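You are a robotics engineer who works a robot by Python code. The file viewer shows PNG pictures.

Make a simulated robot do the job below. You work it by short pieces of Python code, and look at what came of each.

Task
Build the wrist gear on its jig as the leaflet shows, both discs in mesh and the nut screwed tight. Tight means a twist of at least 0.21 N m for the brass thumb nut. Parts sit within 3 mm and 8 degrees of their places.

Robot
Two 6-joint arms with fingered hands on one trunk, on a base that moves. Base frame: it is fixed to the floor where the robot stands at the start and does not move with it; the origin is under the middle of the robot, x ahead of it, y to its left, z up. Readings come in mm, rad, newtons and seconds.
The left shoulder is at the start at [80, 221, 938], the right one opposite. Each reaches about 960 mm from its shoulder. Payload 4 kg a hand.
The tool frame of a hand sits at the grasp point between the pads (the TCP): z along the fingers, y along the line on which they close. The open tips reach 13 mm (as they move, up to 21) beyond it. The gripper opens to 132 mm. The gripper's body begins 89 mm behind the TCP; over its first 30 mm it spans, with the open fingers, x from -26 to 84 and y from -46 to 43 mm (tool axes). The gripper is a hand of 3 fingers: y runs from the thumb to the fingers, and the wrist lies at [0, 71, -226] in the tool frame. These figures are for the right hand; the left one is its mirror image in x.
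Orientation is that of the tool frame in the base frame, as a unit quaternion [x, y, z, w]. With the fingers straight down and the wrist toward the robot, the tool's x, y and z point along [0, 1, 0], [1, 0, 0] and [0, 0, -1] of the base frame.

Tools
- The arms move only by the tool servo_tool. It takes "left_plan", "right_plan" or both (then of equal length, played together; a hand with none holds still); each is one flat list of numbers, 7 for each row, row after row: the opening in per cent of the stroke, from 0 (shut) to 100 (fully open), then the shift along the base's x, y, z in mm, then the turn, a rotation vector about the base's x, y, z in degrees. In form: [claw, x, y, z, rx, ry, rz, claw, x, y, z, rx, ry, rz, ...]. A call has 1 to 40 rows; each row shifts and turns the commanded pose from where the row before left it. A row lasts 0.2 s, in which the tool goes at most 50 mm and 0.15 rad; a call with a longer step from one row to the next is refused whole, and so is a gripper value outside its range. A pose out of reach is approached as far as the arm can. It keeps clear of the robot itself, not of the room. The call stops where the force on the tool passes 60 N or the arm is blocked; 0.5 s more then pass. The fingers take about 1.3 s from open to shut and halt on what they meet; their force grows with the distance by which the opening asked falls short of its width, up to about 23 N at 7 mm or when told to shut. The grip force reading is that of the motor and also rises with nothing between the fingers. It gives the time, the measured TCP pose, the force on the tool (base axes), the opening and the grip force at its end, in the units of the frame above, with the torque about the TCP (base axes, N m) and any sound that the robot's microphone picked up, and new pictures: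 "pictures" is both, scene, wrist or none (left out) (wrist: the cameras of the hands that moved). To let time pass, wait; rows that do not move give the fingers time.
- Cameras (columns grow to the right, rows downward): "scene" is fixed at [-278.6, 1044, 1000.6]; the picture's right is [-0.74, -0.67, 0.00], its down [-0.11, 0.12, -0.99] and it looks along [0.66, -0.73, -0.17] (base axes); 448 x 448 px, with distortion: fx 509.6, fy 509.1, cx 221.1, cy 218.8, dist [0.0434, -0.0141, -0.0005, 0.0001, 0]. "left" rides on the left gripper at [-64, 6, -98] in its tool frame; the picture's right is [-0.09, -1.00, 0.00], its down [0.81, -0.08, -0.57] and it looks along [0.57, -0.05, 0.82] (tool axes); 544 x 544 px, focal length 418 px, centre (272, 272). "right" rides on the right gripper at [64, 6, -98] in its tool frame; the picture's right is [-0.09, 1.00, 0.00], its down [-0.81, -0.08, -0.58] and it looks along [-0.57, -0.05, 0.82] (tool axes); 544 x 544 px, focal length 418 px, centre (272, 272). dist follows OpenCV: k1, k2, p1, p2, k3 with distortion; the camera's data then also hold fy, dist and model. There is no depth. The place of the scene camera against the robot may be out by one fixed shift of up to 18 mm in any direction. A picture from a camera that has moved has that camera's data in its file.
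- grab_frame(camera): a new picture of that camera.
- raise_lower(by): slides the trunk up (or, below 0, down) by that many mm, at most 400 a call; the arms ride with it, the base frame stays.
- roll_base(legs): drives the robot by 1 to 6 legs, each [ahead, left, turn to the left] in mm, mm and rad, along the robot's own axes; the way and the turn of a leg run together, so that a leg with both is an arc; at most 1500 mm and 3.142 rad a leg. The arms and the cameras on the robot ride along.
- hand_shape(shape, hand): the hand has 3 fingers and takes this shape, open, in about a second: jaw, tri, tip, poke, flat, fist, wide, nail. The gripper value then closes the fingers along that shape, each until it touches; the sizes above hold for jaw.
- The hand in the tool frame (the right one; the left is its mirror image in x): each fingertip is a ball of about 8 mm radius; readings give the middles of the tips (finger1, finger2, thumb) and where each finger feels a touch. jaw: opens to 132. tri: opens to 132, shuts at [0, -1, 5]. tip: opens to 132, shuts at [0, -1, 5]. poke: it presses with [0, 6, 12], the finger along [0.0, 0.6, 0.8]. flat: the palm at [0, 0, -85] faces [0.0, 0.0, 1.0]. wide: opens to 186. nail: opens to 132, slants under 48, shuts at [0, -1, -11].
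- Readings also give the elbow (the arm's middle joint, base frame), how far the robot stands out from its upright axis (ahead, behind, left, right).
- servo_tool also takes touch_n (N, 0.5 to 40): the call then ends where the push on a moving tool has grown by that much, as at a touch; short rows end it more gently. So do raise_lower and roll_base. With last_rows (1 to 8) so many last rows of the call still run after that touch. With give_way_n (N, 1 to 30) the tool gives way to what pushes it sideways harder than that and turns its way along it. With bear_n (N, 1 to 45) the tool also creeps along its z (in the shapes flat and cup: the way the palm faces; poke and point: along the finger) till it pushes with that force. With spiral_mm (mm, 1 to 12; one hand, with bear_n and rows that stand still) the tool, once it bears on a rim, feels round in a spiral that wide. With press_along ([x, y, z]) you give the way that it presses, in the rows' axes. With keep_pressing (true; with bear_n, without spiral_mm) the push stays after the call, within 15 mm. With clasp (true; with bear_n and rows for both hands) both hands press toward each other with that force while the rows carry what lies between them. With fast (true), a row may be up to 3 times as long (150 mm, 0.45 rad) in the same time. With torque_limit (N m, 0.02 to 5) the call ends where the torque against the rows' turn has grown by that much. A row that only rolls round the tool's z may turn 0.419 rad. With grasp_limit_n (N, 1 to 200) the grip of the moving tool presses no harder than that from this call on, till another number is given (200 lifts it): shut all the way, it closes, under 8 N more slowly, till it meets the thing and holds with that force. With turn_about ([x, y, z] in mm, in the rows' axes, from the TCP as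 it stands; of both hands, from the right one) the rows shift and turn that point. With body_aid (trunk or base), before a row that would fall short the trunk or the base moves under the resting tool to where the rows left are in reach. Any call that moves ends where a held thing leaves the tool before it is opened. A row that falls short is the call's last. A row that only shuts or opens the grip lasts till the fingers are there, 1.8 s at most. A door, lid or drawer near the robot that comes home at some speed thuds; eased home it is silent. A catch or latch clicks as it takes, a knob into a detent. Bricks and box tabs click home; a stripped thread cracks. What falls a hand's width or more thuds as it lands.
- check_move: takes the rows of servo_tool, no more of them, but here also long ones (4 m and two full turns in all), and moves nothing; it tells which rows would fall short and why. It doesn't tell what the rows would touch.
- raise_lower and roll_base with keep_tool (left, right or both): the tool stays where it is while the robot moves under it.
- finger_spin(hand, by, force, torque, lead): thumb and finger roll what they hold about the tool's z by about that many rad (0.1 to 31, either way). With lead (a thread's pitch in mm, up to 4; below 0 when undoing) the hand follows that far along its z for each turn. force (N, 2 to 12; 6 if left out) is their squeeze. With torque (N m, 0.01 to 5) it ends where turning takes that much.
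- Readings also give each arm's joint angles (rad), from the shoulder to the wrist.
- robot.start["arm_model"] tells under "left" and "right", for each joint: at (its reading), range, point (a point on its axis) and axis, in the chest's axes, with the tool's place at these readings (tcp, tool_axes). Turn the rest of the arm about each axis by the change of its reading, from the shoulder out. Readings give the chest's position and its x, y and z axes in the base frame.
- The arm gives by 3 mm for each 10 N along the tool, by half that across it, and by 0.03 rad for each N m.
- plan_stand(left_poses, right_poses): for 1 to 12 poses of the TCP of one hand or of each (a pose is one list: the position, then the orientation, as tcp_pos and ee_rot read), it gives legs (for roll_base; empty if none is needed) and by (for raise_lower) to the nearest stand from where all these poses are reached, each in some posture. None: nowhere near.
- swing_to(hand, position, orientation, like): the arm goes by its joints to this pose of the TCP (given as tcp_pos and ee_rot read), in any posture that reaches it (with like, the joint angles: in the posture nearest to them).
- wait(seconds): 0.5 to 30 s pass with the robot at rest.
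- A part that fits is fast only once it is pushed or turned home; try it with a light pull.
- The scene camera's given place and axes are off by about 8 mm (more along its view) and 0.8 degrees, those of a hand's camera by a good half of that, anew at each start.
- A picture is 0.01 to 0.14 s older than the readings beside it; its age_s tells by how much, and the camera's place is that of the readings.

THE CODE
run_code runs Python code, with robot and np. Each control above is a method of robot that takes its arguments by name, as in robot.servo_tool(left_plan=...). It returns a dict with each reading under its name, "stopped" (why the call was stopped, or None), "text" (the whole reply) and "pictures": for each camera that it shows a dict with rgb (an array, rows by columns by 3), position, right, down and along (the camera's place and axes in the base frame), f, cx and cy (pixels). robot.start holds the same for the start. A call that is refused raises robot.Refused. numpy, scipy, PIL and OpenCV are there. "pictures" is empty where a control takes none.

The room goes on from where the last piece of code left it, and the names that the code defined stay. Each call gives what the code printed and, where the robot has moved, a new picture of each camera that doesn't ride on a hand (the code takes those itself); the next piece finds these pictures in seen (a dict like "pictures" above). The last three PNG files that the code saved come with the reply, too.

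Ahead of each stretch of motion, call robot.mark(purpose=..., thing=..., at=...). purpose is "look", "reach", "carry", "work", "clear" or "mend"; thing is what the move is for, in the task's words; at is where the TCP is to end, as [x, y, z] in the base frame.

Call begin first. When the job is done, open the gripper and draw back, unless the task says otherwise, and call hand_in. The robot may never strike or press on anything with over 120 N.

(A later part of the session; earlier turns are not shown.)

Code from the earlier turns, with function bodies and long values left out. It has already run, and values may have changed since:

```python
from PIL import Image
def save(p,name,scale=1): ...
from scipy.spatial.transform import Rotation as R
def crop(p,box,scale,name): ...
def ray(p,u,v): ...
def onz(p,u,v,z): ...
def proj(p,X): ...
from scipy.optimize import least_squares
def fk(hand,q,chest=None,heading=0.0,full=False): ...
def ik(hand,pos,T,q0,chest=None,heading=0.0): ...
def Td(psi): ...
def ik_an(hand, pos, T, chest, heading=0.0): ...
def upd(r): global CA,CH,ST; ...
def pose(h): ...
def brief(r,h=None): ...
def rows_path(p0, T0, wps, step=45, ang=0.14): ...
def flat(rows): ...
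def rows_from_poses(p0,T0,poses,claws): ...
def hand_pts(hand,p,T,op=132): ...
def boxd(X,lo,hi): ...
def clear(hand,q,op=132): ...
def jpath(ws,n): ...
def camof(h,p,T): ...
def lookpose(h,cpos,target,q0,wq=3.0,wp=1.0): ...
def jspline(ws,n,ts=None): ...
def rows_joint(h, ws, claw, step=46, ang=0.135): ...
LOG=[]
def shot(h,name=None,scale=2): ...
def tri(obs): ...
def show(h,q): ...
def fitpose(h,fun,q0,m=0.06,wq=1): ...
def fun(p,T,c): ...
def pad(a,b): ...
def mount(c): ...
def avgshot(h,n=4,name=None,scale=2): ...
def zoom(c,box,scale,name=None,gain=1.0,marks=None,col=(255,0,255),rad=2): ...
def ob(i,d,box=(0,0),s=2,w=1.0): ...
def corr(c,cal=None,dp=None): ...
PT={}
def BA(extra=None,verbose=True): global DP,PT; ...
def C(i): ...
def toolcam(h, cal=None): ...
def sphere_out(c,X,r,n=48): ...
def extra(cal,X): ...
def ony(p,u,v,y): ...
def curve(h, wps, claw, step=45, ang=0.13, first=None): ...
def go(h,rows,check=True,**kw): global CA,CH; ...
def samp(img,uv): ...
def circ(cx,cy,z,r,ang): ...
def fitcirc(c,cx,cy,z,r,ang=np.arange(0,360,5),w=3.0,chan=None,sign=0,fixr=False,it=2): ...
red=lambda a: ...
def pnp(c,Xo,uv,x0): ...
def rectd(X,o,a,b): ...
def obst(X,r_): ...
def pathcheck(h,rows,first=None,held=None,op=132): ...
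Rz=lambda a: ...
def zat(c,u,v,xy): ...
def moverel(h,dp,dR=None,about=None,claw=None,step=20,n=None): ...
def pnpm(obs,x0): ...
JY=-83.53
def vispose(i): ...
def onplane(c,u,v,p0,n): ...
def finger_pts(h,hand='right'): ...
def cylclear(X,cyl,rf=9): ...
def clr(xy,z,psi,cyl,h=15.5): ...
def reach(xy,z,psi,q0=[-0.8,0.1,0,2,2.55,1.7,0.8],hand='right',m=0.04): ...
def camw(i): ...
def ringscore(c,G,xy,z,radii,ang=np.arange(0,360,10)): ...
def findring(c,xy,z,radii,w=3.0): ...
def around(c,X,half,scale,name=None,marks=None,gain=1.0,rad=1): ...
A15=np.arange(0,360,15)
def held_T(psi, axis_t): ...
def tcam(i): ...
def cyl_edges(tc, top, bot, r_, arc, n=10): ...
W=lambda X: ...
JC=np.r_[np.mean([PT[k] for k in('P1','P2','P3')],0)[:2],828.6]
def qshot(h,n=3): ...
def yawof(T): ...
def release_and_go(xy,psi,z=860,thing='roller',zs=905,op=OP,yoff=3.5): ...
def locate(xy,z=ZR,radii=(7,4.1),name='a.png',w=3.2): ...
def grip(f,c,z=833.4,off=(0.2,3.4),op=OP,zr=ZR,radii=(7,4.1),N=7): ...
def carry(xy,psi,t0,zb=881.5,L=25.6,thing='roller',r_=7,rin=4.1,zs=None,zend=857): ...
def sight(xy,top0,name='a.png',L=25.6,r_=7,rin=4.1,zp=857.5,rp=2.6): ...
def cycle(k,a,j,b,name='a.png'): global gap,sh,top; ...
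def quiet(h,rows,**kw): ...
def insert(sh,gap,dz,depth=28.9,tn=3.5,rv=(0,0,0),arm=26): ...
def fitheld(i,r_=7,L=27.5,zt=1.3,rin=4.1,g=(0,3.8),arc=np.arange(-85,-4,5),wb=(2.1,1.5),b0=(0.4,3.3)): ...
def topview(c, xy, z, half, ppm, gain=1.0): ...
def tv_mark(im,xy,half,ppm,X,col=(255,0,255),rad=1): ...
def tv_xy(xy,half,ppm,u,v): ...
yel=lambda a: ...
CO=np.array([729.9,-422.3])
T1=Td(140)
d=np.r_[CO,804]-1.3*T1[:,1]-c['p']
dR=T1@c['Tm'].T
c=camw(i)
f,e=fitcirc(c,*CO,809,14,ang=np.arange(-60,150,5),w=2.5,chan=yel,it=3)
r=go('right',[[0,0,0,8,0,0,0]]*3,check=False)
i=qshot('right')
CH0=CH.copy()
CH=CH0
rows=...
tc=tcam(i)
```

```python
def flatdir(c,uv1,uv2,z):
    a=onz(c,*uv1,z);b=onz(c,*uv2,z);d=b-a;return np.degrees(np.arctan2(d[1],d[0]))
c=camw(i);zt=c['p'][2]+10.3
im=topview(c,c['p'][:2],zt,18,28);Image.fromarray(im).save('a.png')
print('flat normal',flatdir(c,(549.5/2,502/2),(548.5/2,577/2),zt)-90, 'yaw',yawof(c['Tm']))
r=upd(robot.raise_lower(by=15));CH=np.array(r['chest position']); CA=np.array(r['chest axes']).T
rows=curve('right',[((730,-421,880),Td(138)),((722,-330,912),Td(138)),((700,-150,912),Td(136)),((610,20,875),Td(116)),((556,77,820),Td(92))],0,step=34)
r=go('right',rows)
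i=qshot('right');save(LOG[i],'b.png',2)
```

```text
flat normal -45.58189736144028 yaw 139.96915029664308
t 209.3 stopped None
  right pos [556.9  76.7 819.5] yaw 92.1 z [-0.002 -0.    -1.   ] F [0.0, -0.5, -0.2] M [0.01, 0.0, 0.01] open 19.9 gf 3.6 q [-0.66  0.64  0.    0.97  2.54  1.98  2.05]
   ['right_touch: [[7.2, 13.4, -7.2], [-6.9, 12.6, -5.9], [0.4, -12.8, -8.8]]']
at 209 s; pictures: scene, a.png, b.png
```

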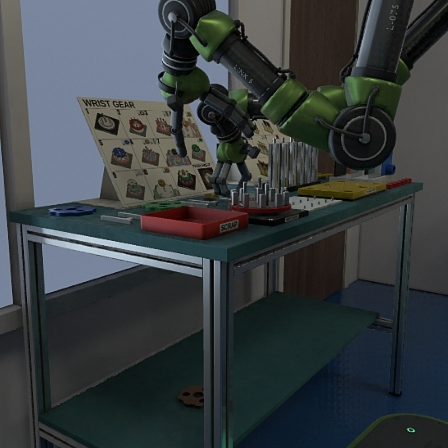

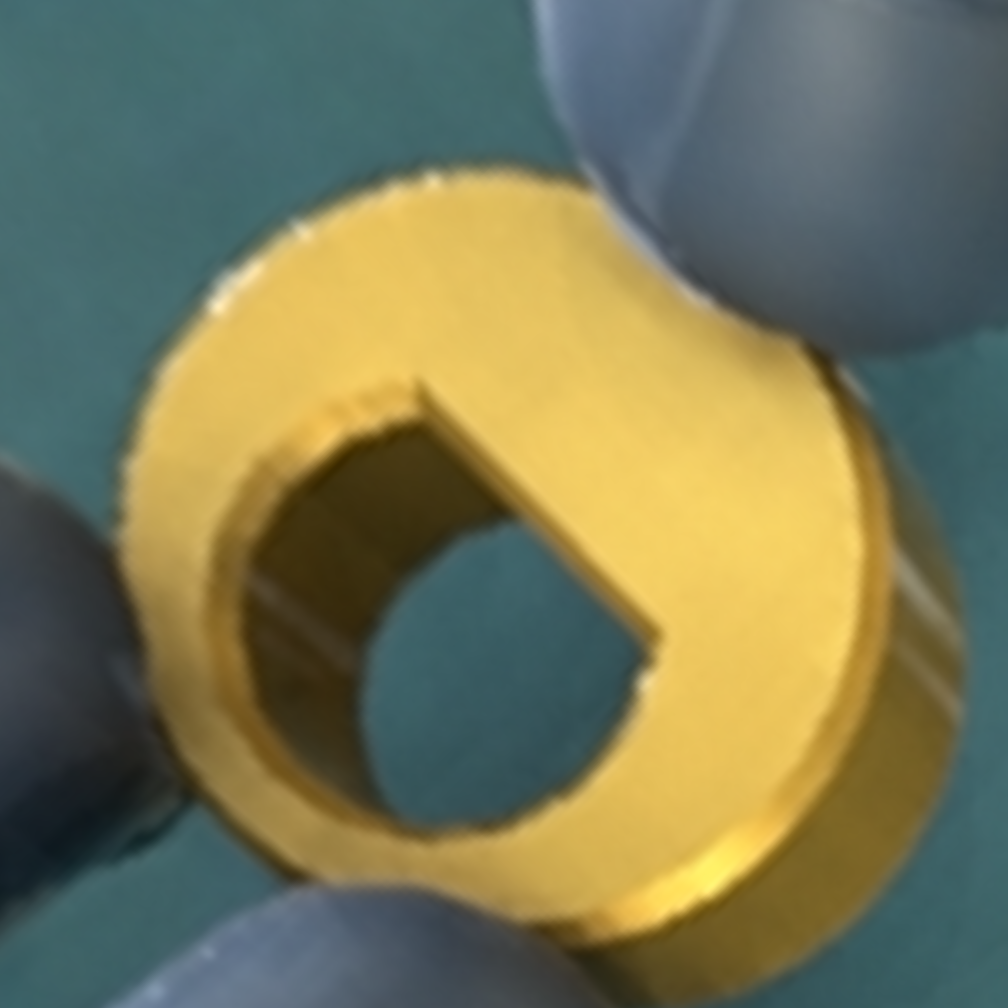

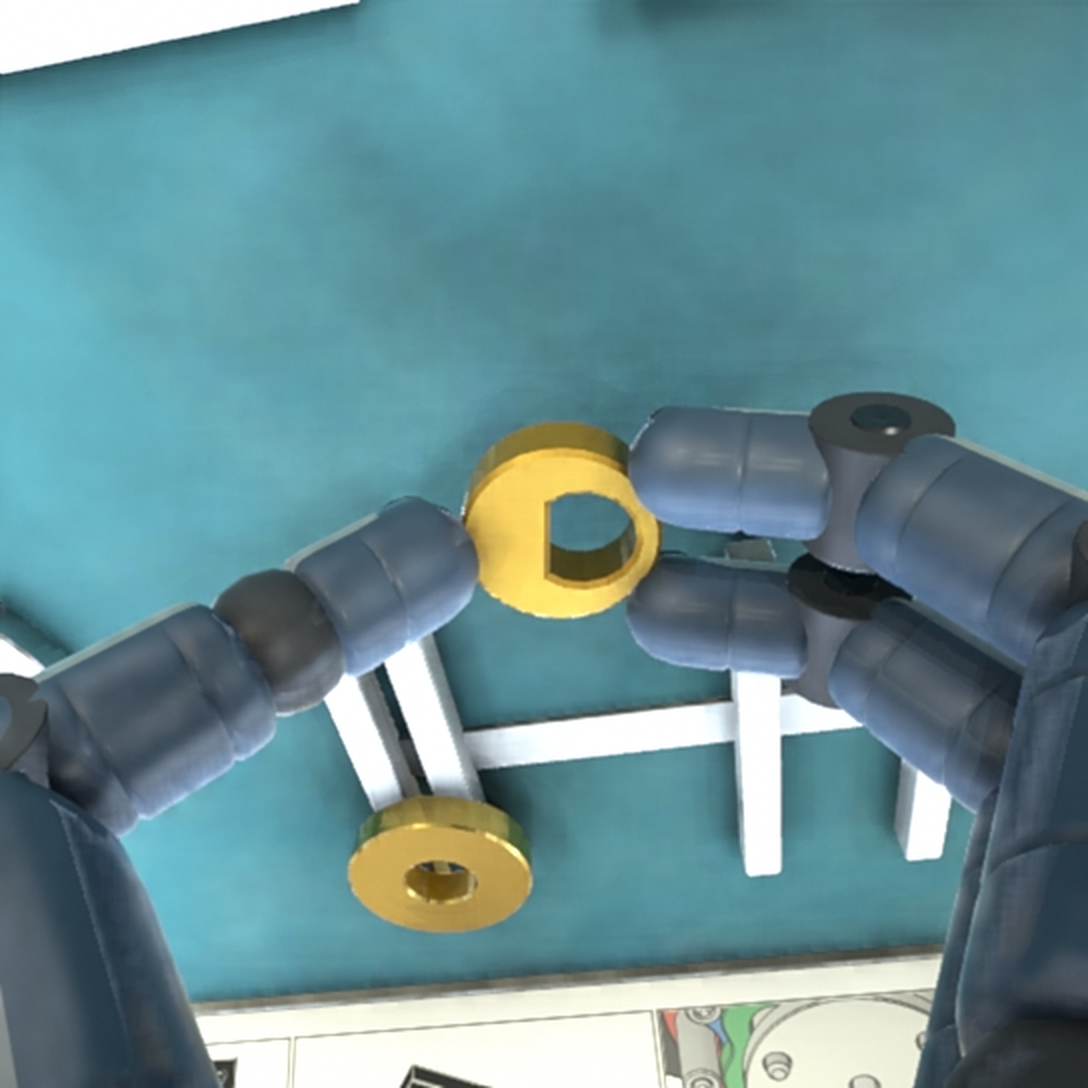

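```python
c=camw(i);print('rail end',onz(c,375,280,808).round(1),c['p'].round(1))
r=go('right',[[0,-5,0,-8,0,0,0],[0,0,0,-7,0,0,0]],check=False)
r=go('right',[[0,0,0,-1.5,0,0,0]]*7,check=False,touch_n=3)
r=go('right',[[29,0,0,0,0,0,0]],check=False)
robot.mark(purpose='reach',thing='orange cam, gripped anew for its yaw',at=[551,77,798])
p,T=pose('right');ctr=p+T@[0.8,1.5,0]
rows=[[29,0,0,12,0,0,0]]+[[29,0,0,1,0,0,19.3]]*5
print(robot.check_move(right_plan=flat(rows))['text'])
r=go('right',rows)
i=qshot('right');c=camw(i);f,e=fitcirc(c,*ctr[:2],809,13.8,ang=np.arange(0,200,5),w=3,chan=yel,it=3);print(f,e,c['Tm'].T@(np.r_[f[:2],809]-c['p']))
save(LOG[i],'a.png',2);Image.fromarray(topview(c,f[:2],809,18,28)).save('b.png')
```

```text
rail end [576.6 108.8 808. ] [556.7  75.5 819.9]
t 210.8 stopped None
  right pos [551.1  76.5 804.5] yaw 92.2 z [-0.002  0.004 -1.   ] F [0.0, -0.7, -1.1] M [0.0, -0.02, 0.05] open 19.9 gf 4.0 q [-0.66  0.63  0.    0.94  2.55  1.96  2.08]
   ['right_touch: [[7.6, 13.6, -7.7], [-7.5, 11.6, -6.5], [1.0, -13.1, -8.1]]']
t 212.6 stopped stopped in row 7 (right hand): the force on the tool changed by as much as was asked; the commanded pose now lies on the row's line, as far along as the tool got
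  right pos [552.1  76.  798.8] yaw 92.2 z [-0.002  0.002 -1.   ] F [-0.5, 0.2, 1.1] M [-0.02, 0.01, -0.07] open 20.0 gf 4.6 q [-0.66  0.63  0.    0.92  2.55  1.94  2.09]
   ['right_touch: [[8.3, 12.8, -5.1], [-7.0, 11.8, -5.5], [0.2, -13.5, -9.9]]', "stopped in row 7 (right hand): the force on the tool changed by as much as was asked; the commanded pose now lies on the row's line, as far along as the tool got"]
t 214.0 stopped None
  right pos [551.9  75.8 799. ] yaw 92.2 z [-0.002  0.004 -1.   ] F [0.7, 0.5, -1.0] M [-0.01, -0.02, 0.02] open 38.8 gf 0.0 q [-0.66  0.63  0.    0.92  2.55  1.94  2.09]
   ['left_mean force: [-0.02, -0.1, -0.08]', 'right_mean force: [0.11, 0.04, 0.05]']
every row is in reach
right fingertips at the last pose, as now bent (base frame): [[527.0, 59.0, 827.0], [523.0, 83.0, 827.0], [580.0, 80.0, 828.0]]
t 215.9 stopped None
  right pos [550.9  74.8 816.3] yaw 188.8 z [ 0.003 -0.003 -1.   ] F [-0.6, -0.9, -0.1] M [0.0, -0.06, 0.0] open 38.5 gf 0.1 q [-0.62  0.3   0.    1.49  2.82  1.16  0.5 ]
[550.1245779   77.14278916  13.78341266] 0.08603762679215698 [-1.96786873  0.99434132  6.95009904]
at 216 s; pictures: scene, a.png, b.png
```

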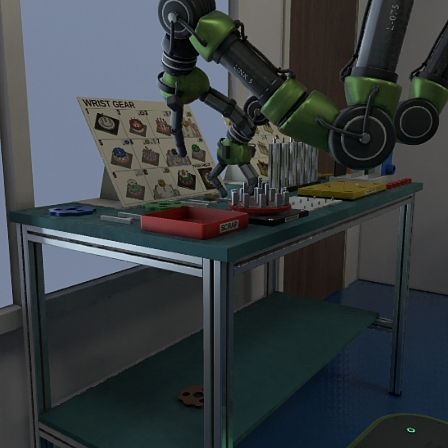

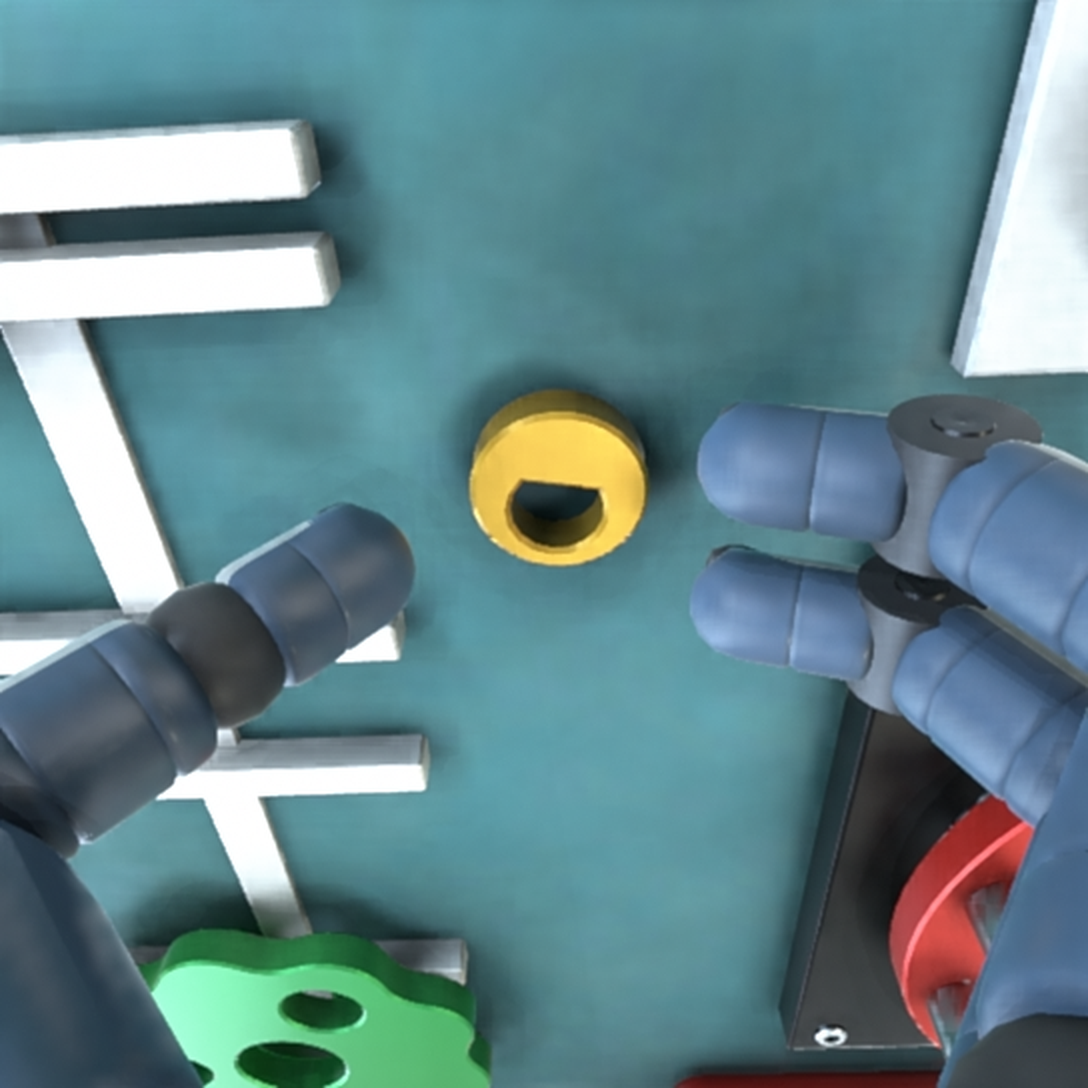

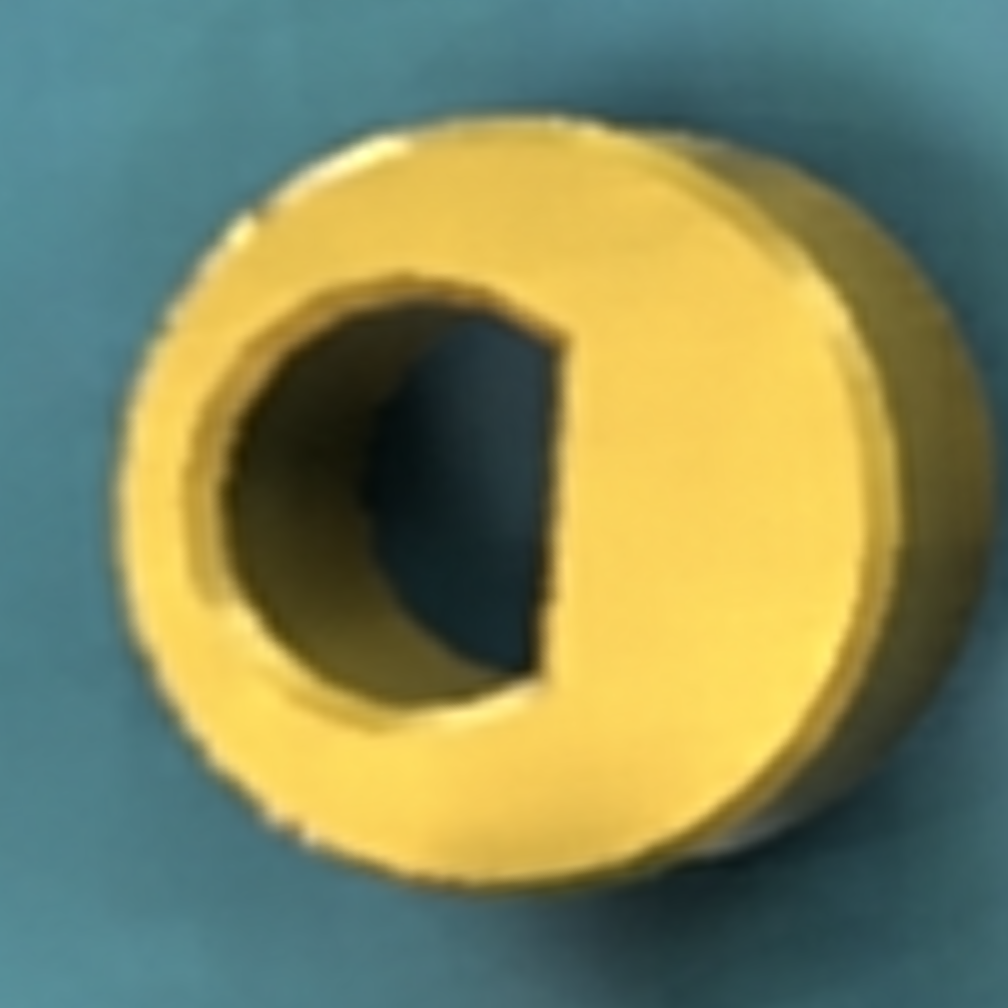

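```python
d=np.r_[f[:2],802.5]-c['Tm']@[0.5,1.3,0]-c['p']
r=quiet('right',[[29,d[0],d[1],-6,0,0,0],[29,0,0,d[2]+6,0,0,0]],check=False)
r=quiet('right',[[29,0,0,0,0,0,0]]*5,check=False,bear_n=3)
r=go('right',[[0,0,0,0,0,0,0]]*3,check=False,bear_n=3,grasp_limit_n=5);print(r['right_fingertips'])
zg=camw(qshot('right'))['p'][2];print('grip z',zg)
robot.mark(purpose='carry',thing='orange cam',at=[405.7,157,850])
p,T=pose('right');T2=Td(199.1)
pt=np.r_[JC[:2]+3.1*np.array([np.cos(np.radians(JY)),np.sin(np.radians(JY))]),896]-T2@[0.5,1.3,0]
rows=[[0,0,0,8,0,0,0]]*2+curve('right',[(p+[-3,2,55],T),((490,110,893),Td(193)),(pt,T2)],0,step=26,first=(p+[0,0,16],T))
r=go('right',rows)
i=qshot('right');j=qshot('left');save(LOG[i],'a.png',2);zoom(LOG[j],(160,120,360,340),5,'b.png');
```

```text
t 219.3 stopped None
  right pos [552.3  77.8 798.1] yaw 188.8 z [ 0.004 -0.001 -1.   ] F [0.6, 0.0, 1.3] M [-0.01, -0.02, -0.03] open 22.3 gf 4.9 q [-0.62  0.3   0.    1.44  2.81  1.11  0.52]
   ['left_mean force: [-0.01, 0.32, 0.11]', 'right_mean force: [0.36, -0.3, 2.8]', 'right_touch: [[6.9, 12.1, -8.9], [-7.4, 11.7, -8.3], [-0.1, -15.1, -9.2]]']
[[12.1, 18.3, -10.3], [-11.3, 18.0, -10.9], [-0.1, -20.1, -12.6]]
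grip z 797.8590319205522
t 222.2 stopped None
  right pos [408.1 157.3 894.5] yaw 198.8 z [ 0. -0. -1.] F [0.1, -0.1, 0.8] M [-0.01, 0.0, 0.0] open 22.2 gf 5.2 q [-0.94  0.22  0.    1.84  2.76  1.46  0.53]
   ['right_touch: [[6.8, 12.0, -7.9], [-7.2, 12.4, -8.2], [-0.6, -12.7, -11.3]]']
at 222 s; pictures: scene, a.png, b.png
```

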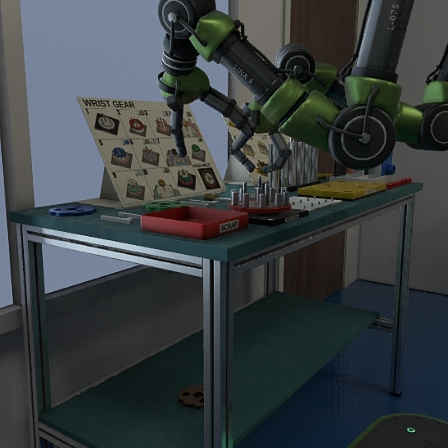

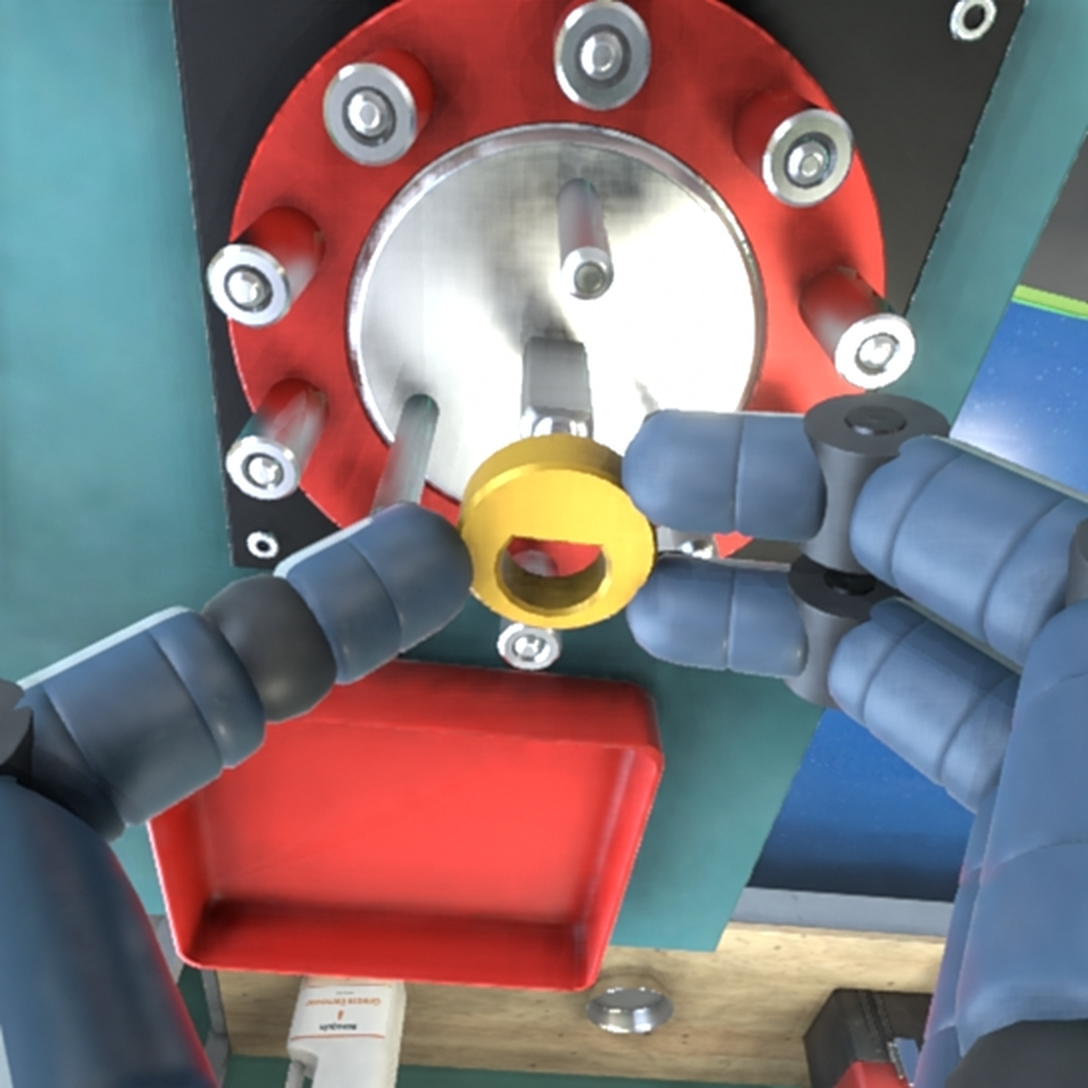

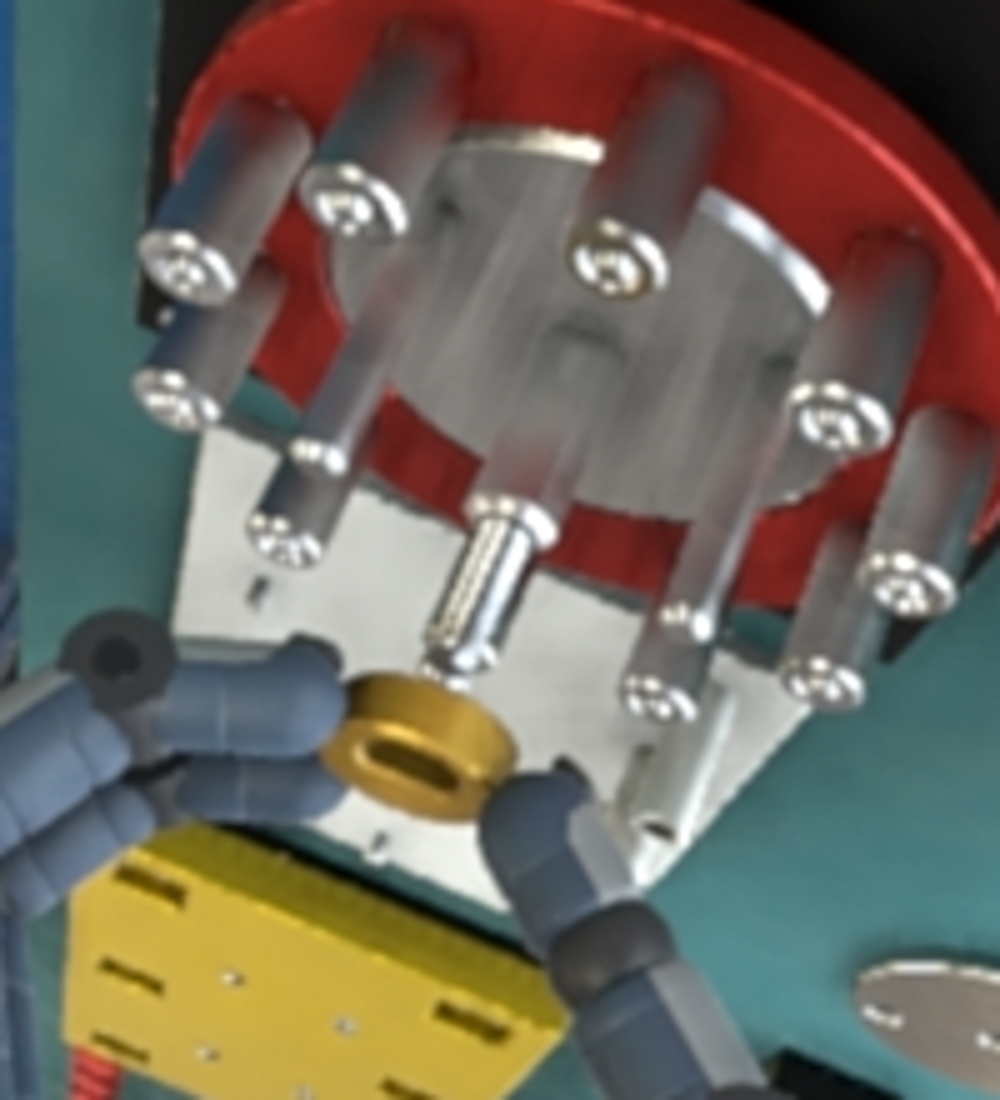

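```python
ob(i,dict(u7=(602,55),u6=(370,113),u5=(246,286),u4=(261,469),u8=(809,162),u9=(877,351),u2=(528,648),P3=(589,278),sD=(972,19),sB=(262,545)))
ob(j,dict(u0=(184,268),u1=(352,211),u2=(615,271),u3=(838,426),u4=(906,593),u5=(822,689),u6=(657,701),u8=(283,546),u9=(175,404),P2=(320,458),P1=(686,621)),(160,120),5)
im=LOG[j]['rgb'];cl=camw(j)
for n in ('sA','sB'):
    uv=findring(cl,PT[n],PT[n][2],(4.2,),w=3)[0];u,v=proj(cl,np.r_[uv,PT[n][2]])[0];ob(j,{n:(u,v)},s=1)
BA(extra,False)
JC=np.r_[np.mean([PT[k] for k in('P1','P2','P3')],0)[:2],828.6];print(JC,PT['SH'],[(k,PT[k].round(1),(np.degrees(np.arctan2(*(PT[k]-JC)[1::-1]))%36).round(1)) for k in PT if k[0]=='u'])
c=camw(i);cl=camw(j);print(c['p'])
def dshape(z,r_,fl,n=28):
    a0=np.degrees(np.arccos(fl/r_));P_=circ(0,0,z,r_,np.linspace(a0,360-a0,n));h=np.sqrt(r_*r_-fl*fl)
    return np.r_[P_,np.stack([np.full(8,fl),np.linspace(-h,h,8),np.full(8,z)],1)]
def cam_model(e,H,R_=14,rh=7.1,fl=4.75):
    # origin: hole's axis on the top face; x toward the flat
    return dict(top=circ(e,0,0,R_-0.8,np.arange(0,360,10)),rim=circ(e,0,-0.8,R_,np.arange(0,360,10)),bot=circ(e,0,-H+0.6,R_,np.arange(0,360,10)),hole=dshape(0,rh+0.8,fl+0.8),holeb=dshape(-H+0.8,rh,fl))
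def place(M,x): return {k:R.from_euler('zyx',x[3:6],degrees=True).apply(v)+x[:3] for k,v in M.items()}
MO=cam_model(3.0,8);x=np.r_[c['p']+c['Tm']@[0.5,1.3,-11.2]+[-0.35,3,0],JY,0,0];print(x)
def overlay(cs,M,x,half,scale,name,keys=None,extra_=None):
    W_=place(M,x);X=np.concatenate([W_[k] for k in (keys or W_)]+([extra_] if extra_ is not None else []))
    ims=[around(c_,x[:3],h_,s_,None,proj(c_,X)) for c_,h_,s_ in zip(cs,half,scale)];H=max(im.shape[0] for im in ims)
    Image.fromarray(np.concatenate([np.pad(im,((0,H-im.shape[0]),(0,0),(0,0))) for im in ims],1)).save(name)
overlay([c,cl],MO,x,(65,30),(6,13),'a.png',extra_=np.r_[circ(*JC[:2],888.2,3.8,A15),circ(*JC[:2],866,7,A15)])
```

```text
cal [ 3.26 -3.55  1.4  -0.33 -0.04  0.29] [-1.67  1.69 -6.15  0.02  0.14 -0.13] 
sd [0.47 0.43 0.43 0.07 0.08 0.07 0.38 0.43 0.45 0.09 0.08 0.06] cost 142.13710552800157
big [(3, 'nut10', array([-1.7,  1. ])), (18, 'SH', array([ 0.3, -1.4])), (22, 'P1', array([-1.6, -0.2]))]
[405.47613421 159.69290132 828.6       ] [405.48493505 159.91238419 887.65040592] [('u6', array([445.4, 117.1, 856.9]), np.float64(25.2)), ('u5', array([462.5, 148.2, 857.9]), np.float64(24.6)), ('u4', array([458.2, 183.6, 858.2]), np.float64(24.4)), ('u8', array([377.9, 107.6, 858. ]), np.float64(26.1)), ('u9', array([353.1, 133.6, 857.7]), np.float64(26.5)), ('u2', array([397.7, 216.3, 858.5]), np.float64(25.9))]
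[407.49965866 156.50759828 894.75628218]
[406.10746124 158.63032639 905.96004131 -83.53         0.
   0.        ]
at 222 s; pictures: a.png
```

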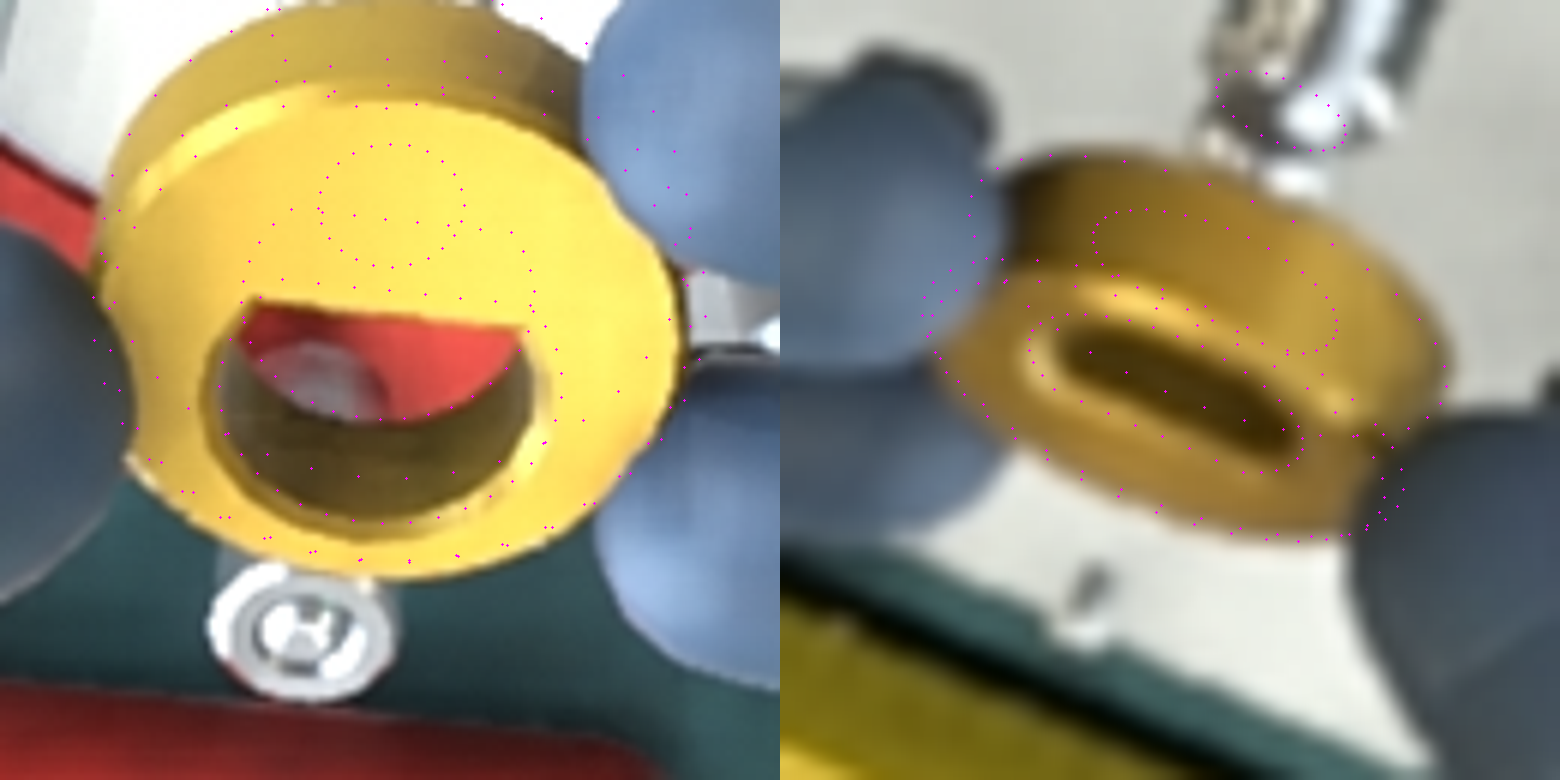

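```python
def zpts(c,X,half,scale,pts,dx=0):
    u,v=proj(c,X)[0];b=np.round([u-half,v-half]);return b+(np.array(pts,float)-[dx,0])/scale
def polyd(uv,C_,closed=True):
    A=C_;B=np.roll(C_,-1,0)
    if not closed: A,B=A[:-1],B[:-1]
    d=B-A;t=np.clip(((uv[:,None]-A)*d).sum(-1)/np.maximum((d*d).sum(-1),1e-9),0,1);E=uv[:,None]-A-t[...,None]*d;D=np.linalg.norm(E,axis=2);k=D.argmin(1);ii=np.arange(len(uv))
    return D[ii,k]*np.sign(d[k,0]*E[ii,k,1]-d[k,1]*E[ii,k,0])
def fitmodel(mf,par0,psd,x0,obs,xsd=(50,50,50,50,5,5)):
    def f(y):
        W_=place(mf(*y[6:]),y[:6]);return np.concatenate([polyd(uv,proj(c_,W_[k]))*2 for c_,k,uv in obs]+[(y[6:]-par0)/psd,(y[:6]-x0)/xsd])
    s=least_squares(f,np.r_[x0,par0],loss='soft_l1');sd=np.sqrt(np.diag(np.linalg.inv(s.jac.T@s.jac)))
    print('pose',s.x[:6].round(2),'sd',sd[:6].round(2),'\npar',s.x[6:].round(2),'rms px %.2f'%(np.sqrt(np.mean(s.fun[:-len(s.x)]**2))/2));return s.x[:6],s.x[6:]
ZRr=lambda pts:zpts(c,x[:3],65,6,pts);ZLl=lambda pts:zpts(cl,x[:3],30,13,pts,780)
obs=[(c,'top',ZRr([(260,555),(400,579),(470,573),(540,543),(400,100),(300,110),(480,113),(200,158)])),(c,'rim',ZRr([(682,340),(674,285),(400,80),(280,92)])),
 (c,'bot',ZRr([(200,50),(250,18),(140,115),(540,25)])),(c,'hole',ZRr([(201,400),(215,462),(290,528),(370,541),(460,522),(525,465),(549,390),(275,299),(400,312),(505,324)])),
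 (c,'holeb',ZRr([(270,385),(370,423),(460,405),(505,365)])),
 (cl,'bot',ZLl([(1040,162),(1110,150),(1220,168),(1330,222),(1410,290)])),(cl,'top',ZLl([(1020,445),(1120,505),(1240,541),(1320,540)]))]
x,par=fitmodel(cam_model,np.array([3,8,14,7.1,4.75]),np.array([.3,.5,.2,.3,.3]),x,obs)
MO=cam_model(*par)
overlay([c,cl],MO,x,(65,30),(6,13),'a.png')
print('shoulder',zat(cl,160+512/5,120+520/5,JC),'flat base',flatdir(c,(533/2,339/2),(582/2,343/2),828.6)-90)
zoom(c,(250,155,310,225),12,'b.png',marks=proj(c,np.r_[place({'a':dshape(0,6.8,4.5)},np.r_[JC[:2],828.6,JY,0,0])['a'],place({'a':dshape(0,6.8,4.5)},np.r_[JC[:2],866,JY,0,0])['a']]));
```

```text
pose [406.79 159.16 906.72 -82.91   2.09   1.12] sd [0.09 0.2  0.21 1.21 0.68 0.87] 
par [ 2.91  9.48 13.86  7.2   4.56] rms px 0.47
shoulder [405.28360535 159.67037089 863.54613248] flat base -261.1845286984361
at 222 s; pictures: a.png, b.png
```

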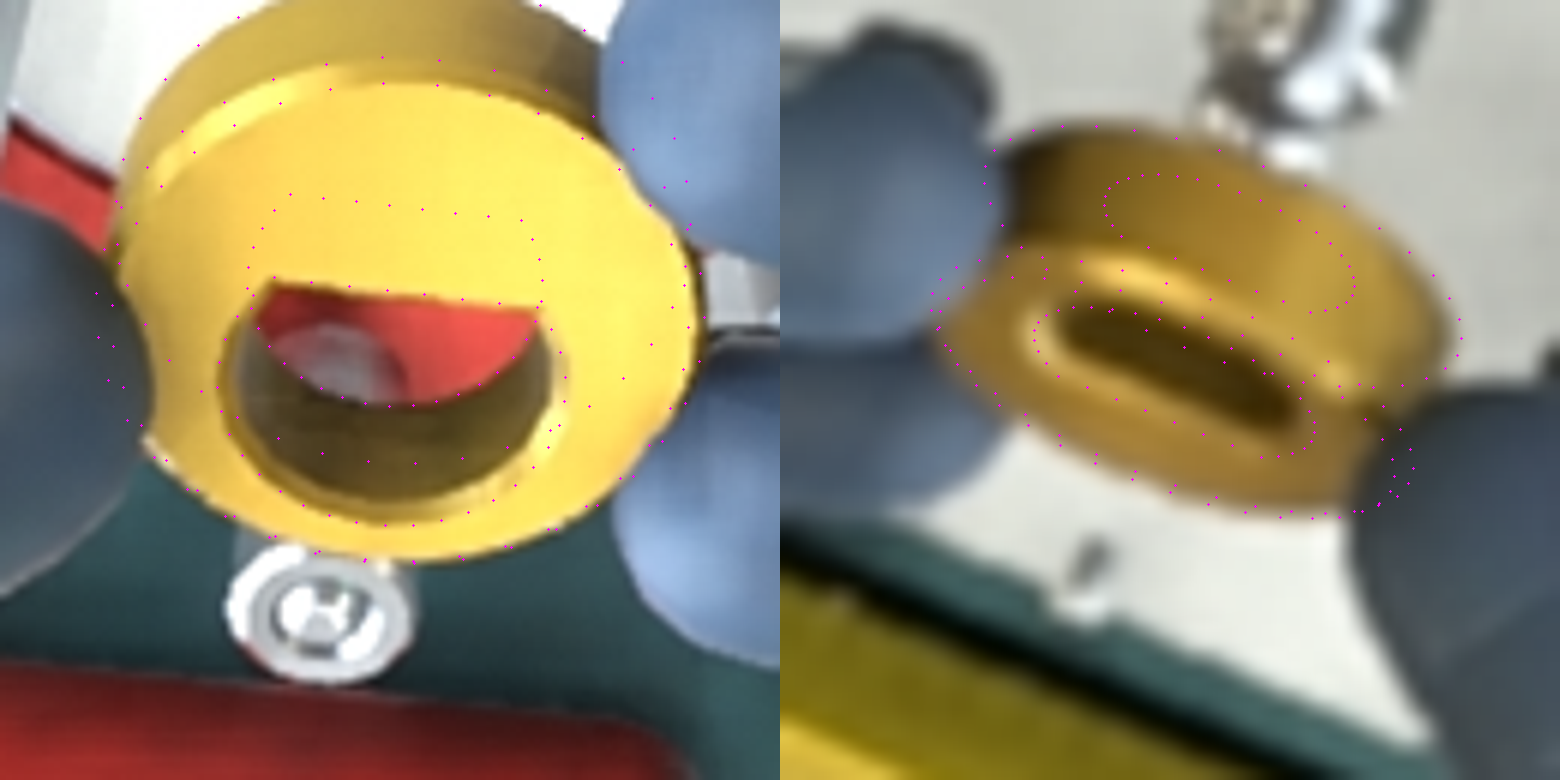

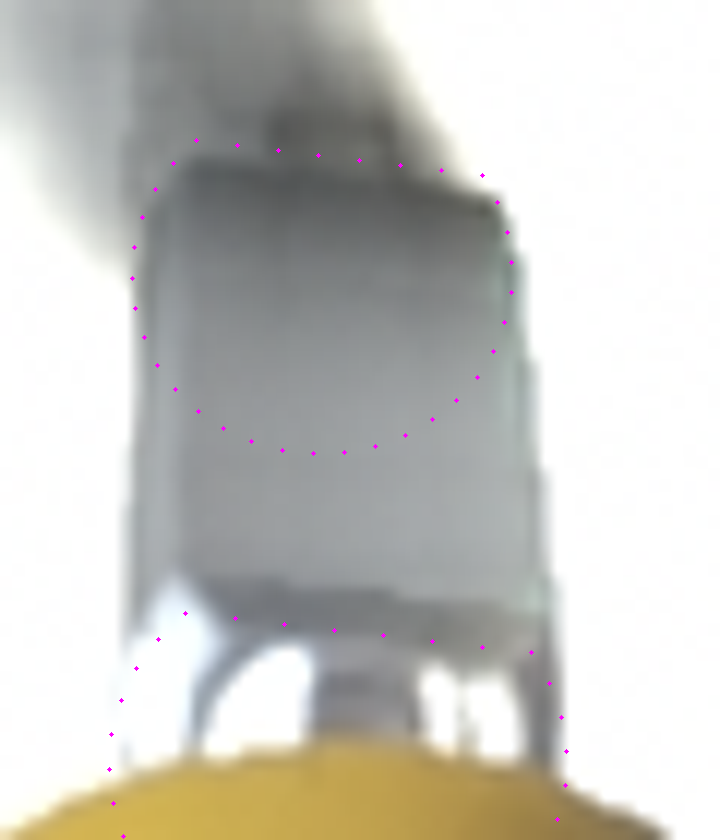

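```python
SHX=np.array([405.47,159.8])
dR=R.from_rotvec(np.radians([-0.8,-1.5,-0.5])).as_matrix()
rows=moverel('right',np.r_[SHX-x[:2],-6],dR,x[:3],0,n=1)
r=quiet('right',rows,check=False)
r=go('right',[[0,0,0,-3,0,0,0]]*8,check=False,touch_n=3)
i=qshot('right');j=qshot('left');zoom(LOG[i],(130,130,430,400),4,'a.png');zoom(LOG[j],(180,150,340,320),6,'b.png');
```

```text
t 224.9 stopped None
  right pos [404.3 156.5 864.3] yaw 198.4 z [ 0.021 -0.015 -1.   ] F [-0.5, -1.0, 0.5] M [0.02, 0.02, 0.03] open 22.2 gf 4.5 q [-0.96  0.19  0.    1.78  2.72  1.39  0.58]
   ['right_touch: [[6.9, 11.4, -8.4], [-8.9, 12.2, -9.5], [-0.5, -12.1, -10.8]]']
at 225 s; pictures: scene, a.png, b.png
```

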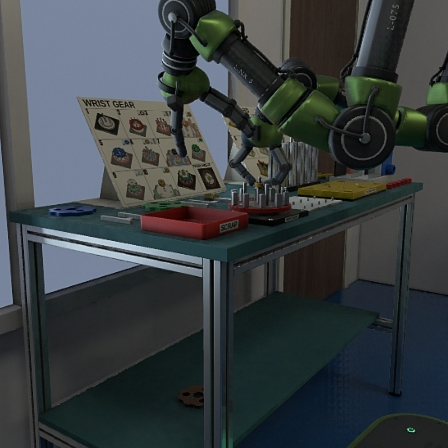

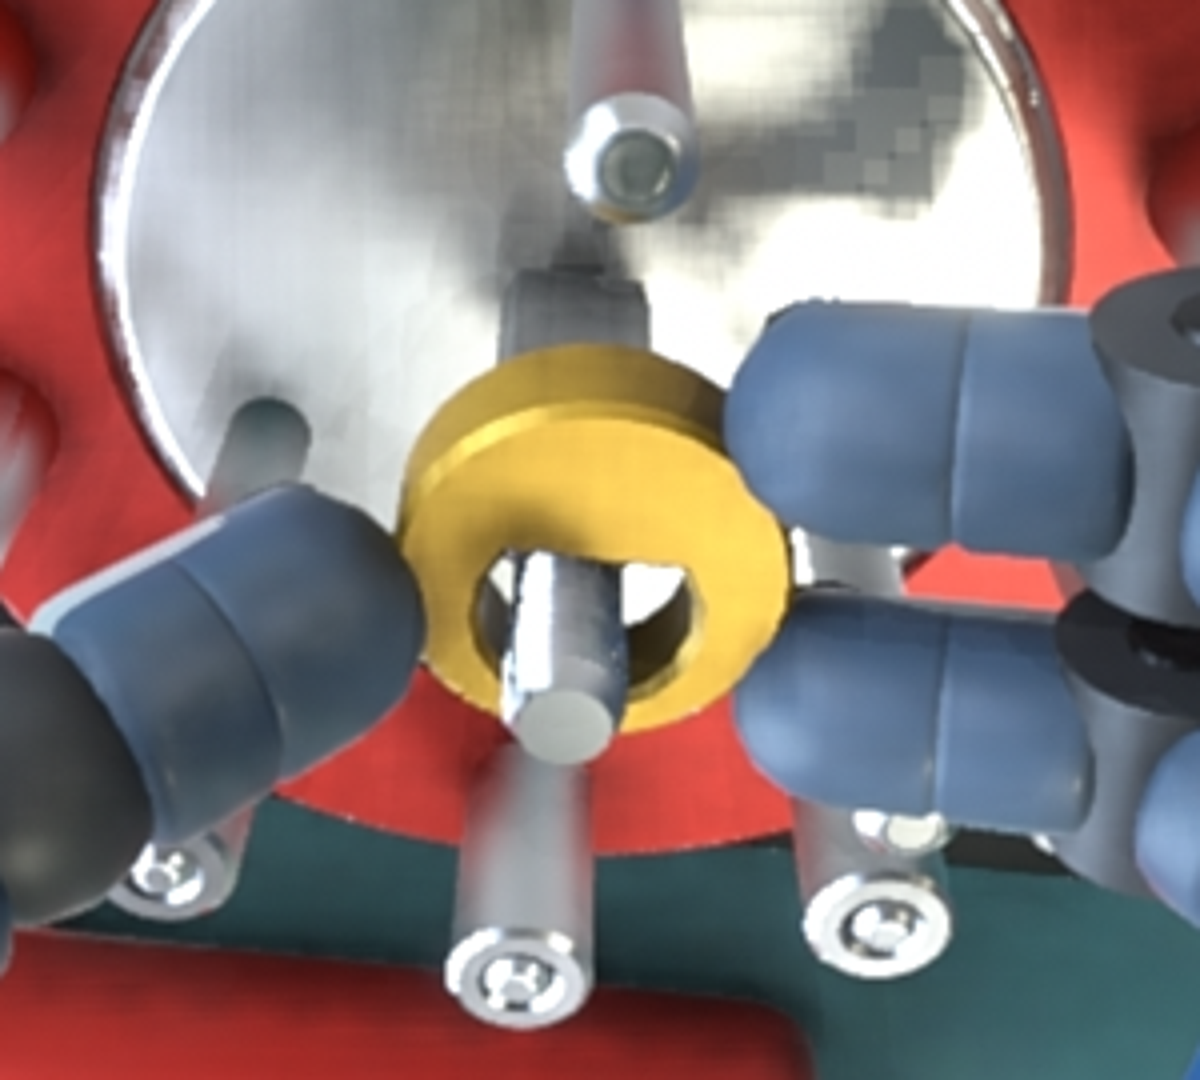

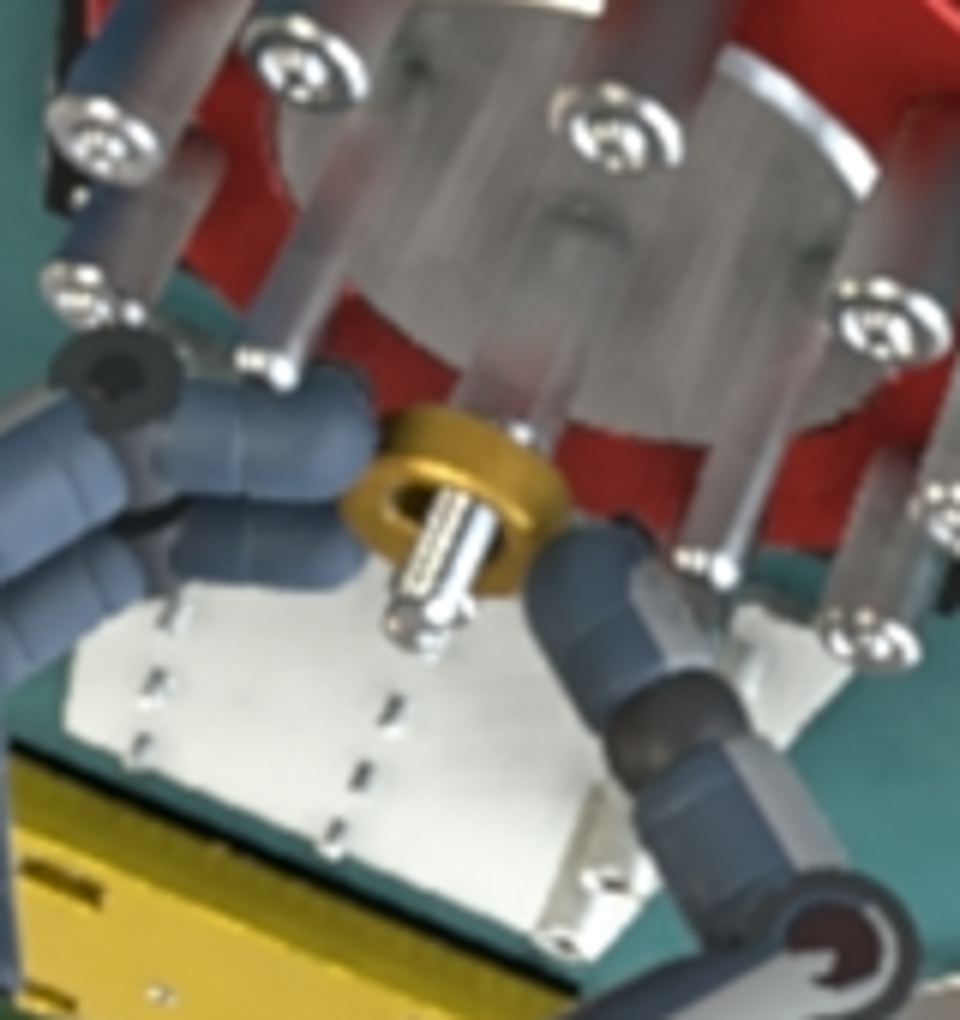

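```python
c0=c;xt_=c0['Tm'].T@(x[:3]-c0['p']);Rt_=c0['Tm'].T@R.from_euler('zyx',x[3:6],degrees=True).as_matrix()
ob(i,dict(P3=(637,168),SH=(567,729),u2=(515,985),u1=(880,932),u3=(160,878)),(130,130),4,w=0.8)
ob(j,dict(P2=(268,366),P1=(706,567),u0=(100,146),u1=(297,76),u2=(614,146),u3=(880,334),u5=(866,646)),(180,150),6)
for n in ('sA','sB'):
    cl=camw(j);uv=findring(cl,PT[n],PT[n][2],(4.2,),w=3)[0];u,v=proj(cl,np.r_[uv,PT[n][2]])[0];ob(j,{n:(u,v)},s=1)
BA(extra,False)
c=camw(i);cl=camw(j);xh=c['p']+c['Tm']@xt_;Rh=c['Tm']@Rt_;print('hole',xh.round(2),R.from_matrix(Rh).as_euler('zyx',degrees=True).round(1),'shaft',PT['SH'].round(2),c['p'])
x=np.r_[xh,R.from_matrix(Rh).as_euler('zyx',degrees=True)]
overlay([c,cl],MO,x,(65,30),(6,13),'a.png',keys=['top','hole','bot'],extra_=circ(*PT['SH'],3.2,A15))
```

```text
cal [ 3.25 -3.57  1.46 -0.34 -0.04  0.28] [-1.79  1.62 -6.22  0.01  0.15 -0.13] 
sd [0.46 0.43 0.43 0.07 0.08 0.07 0.37 0.42 0.45 0.09 0.08 0.06] cost 152.04620732700937
big [(3, 'nut10', array([-1.7,  1. ])), (22, 'P1', array([-1.6, -0.2])), (84, 'SH', array([-0.3, -1.2]))]
hole [404.19 159.61 876.94] [-83.4   0.9   0.4] shaft [405.42 159.82 887.93] [405.13182012 156.78965268 865.02813831]
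at 225 s; pictures: a.png
```

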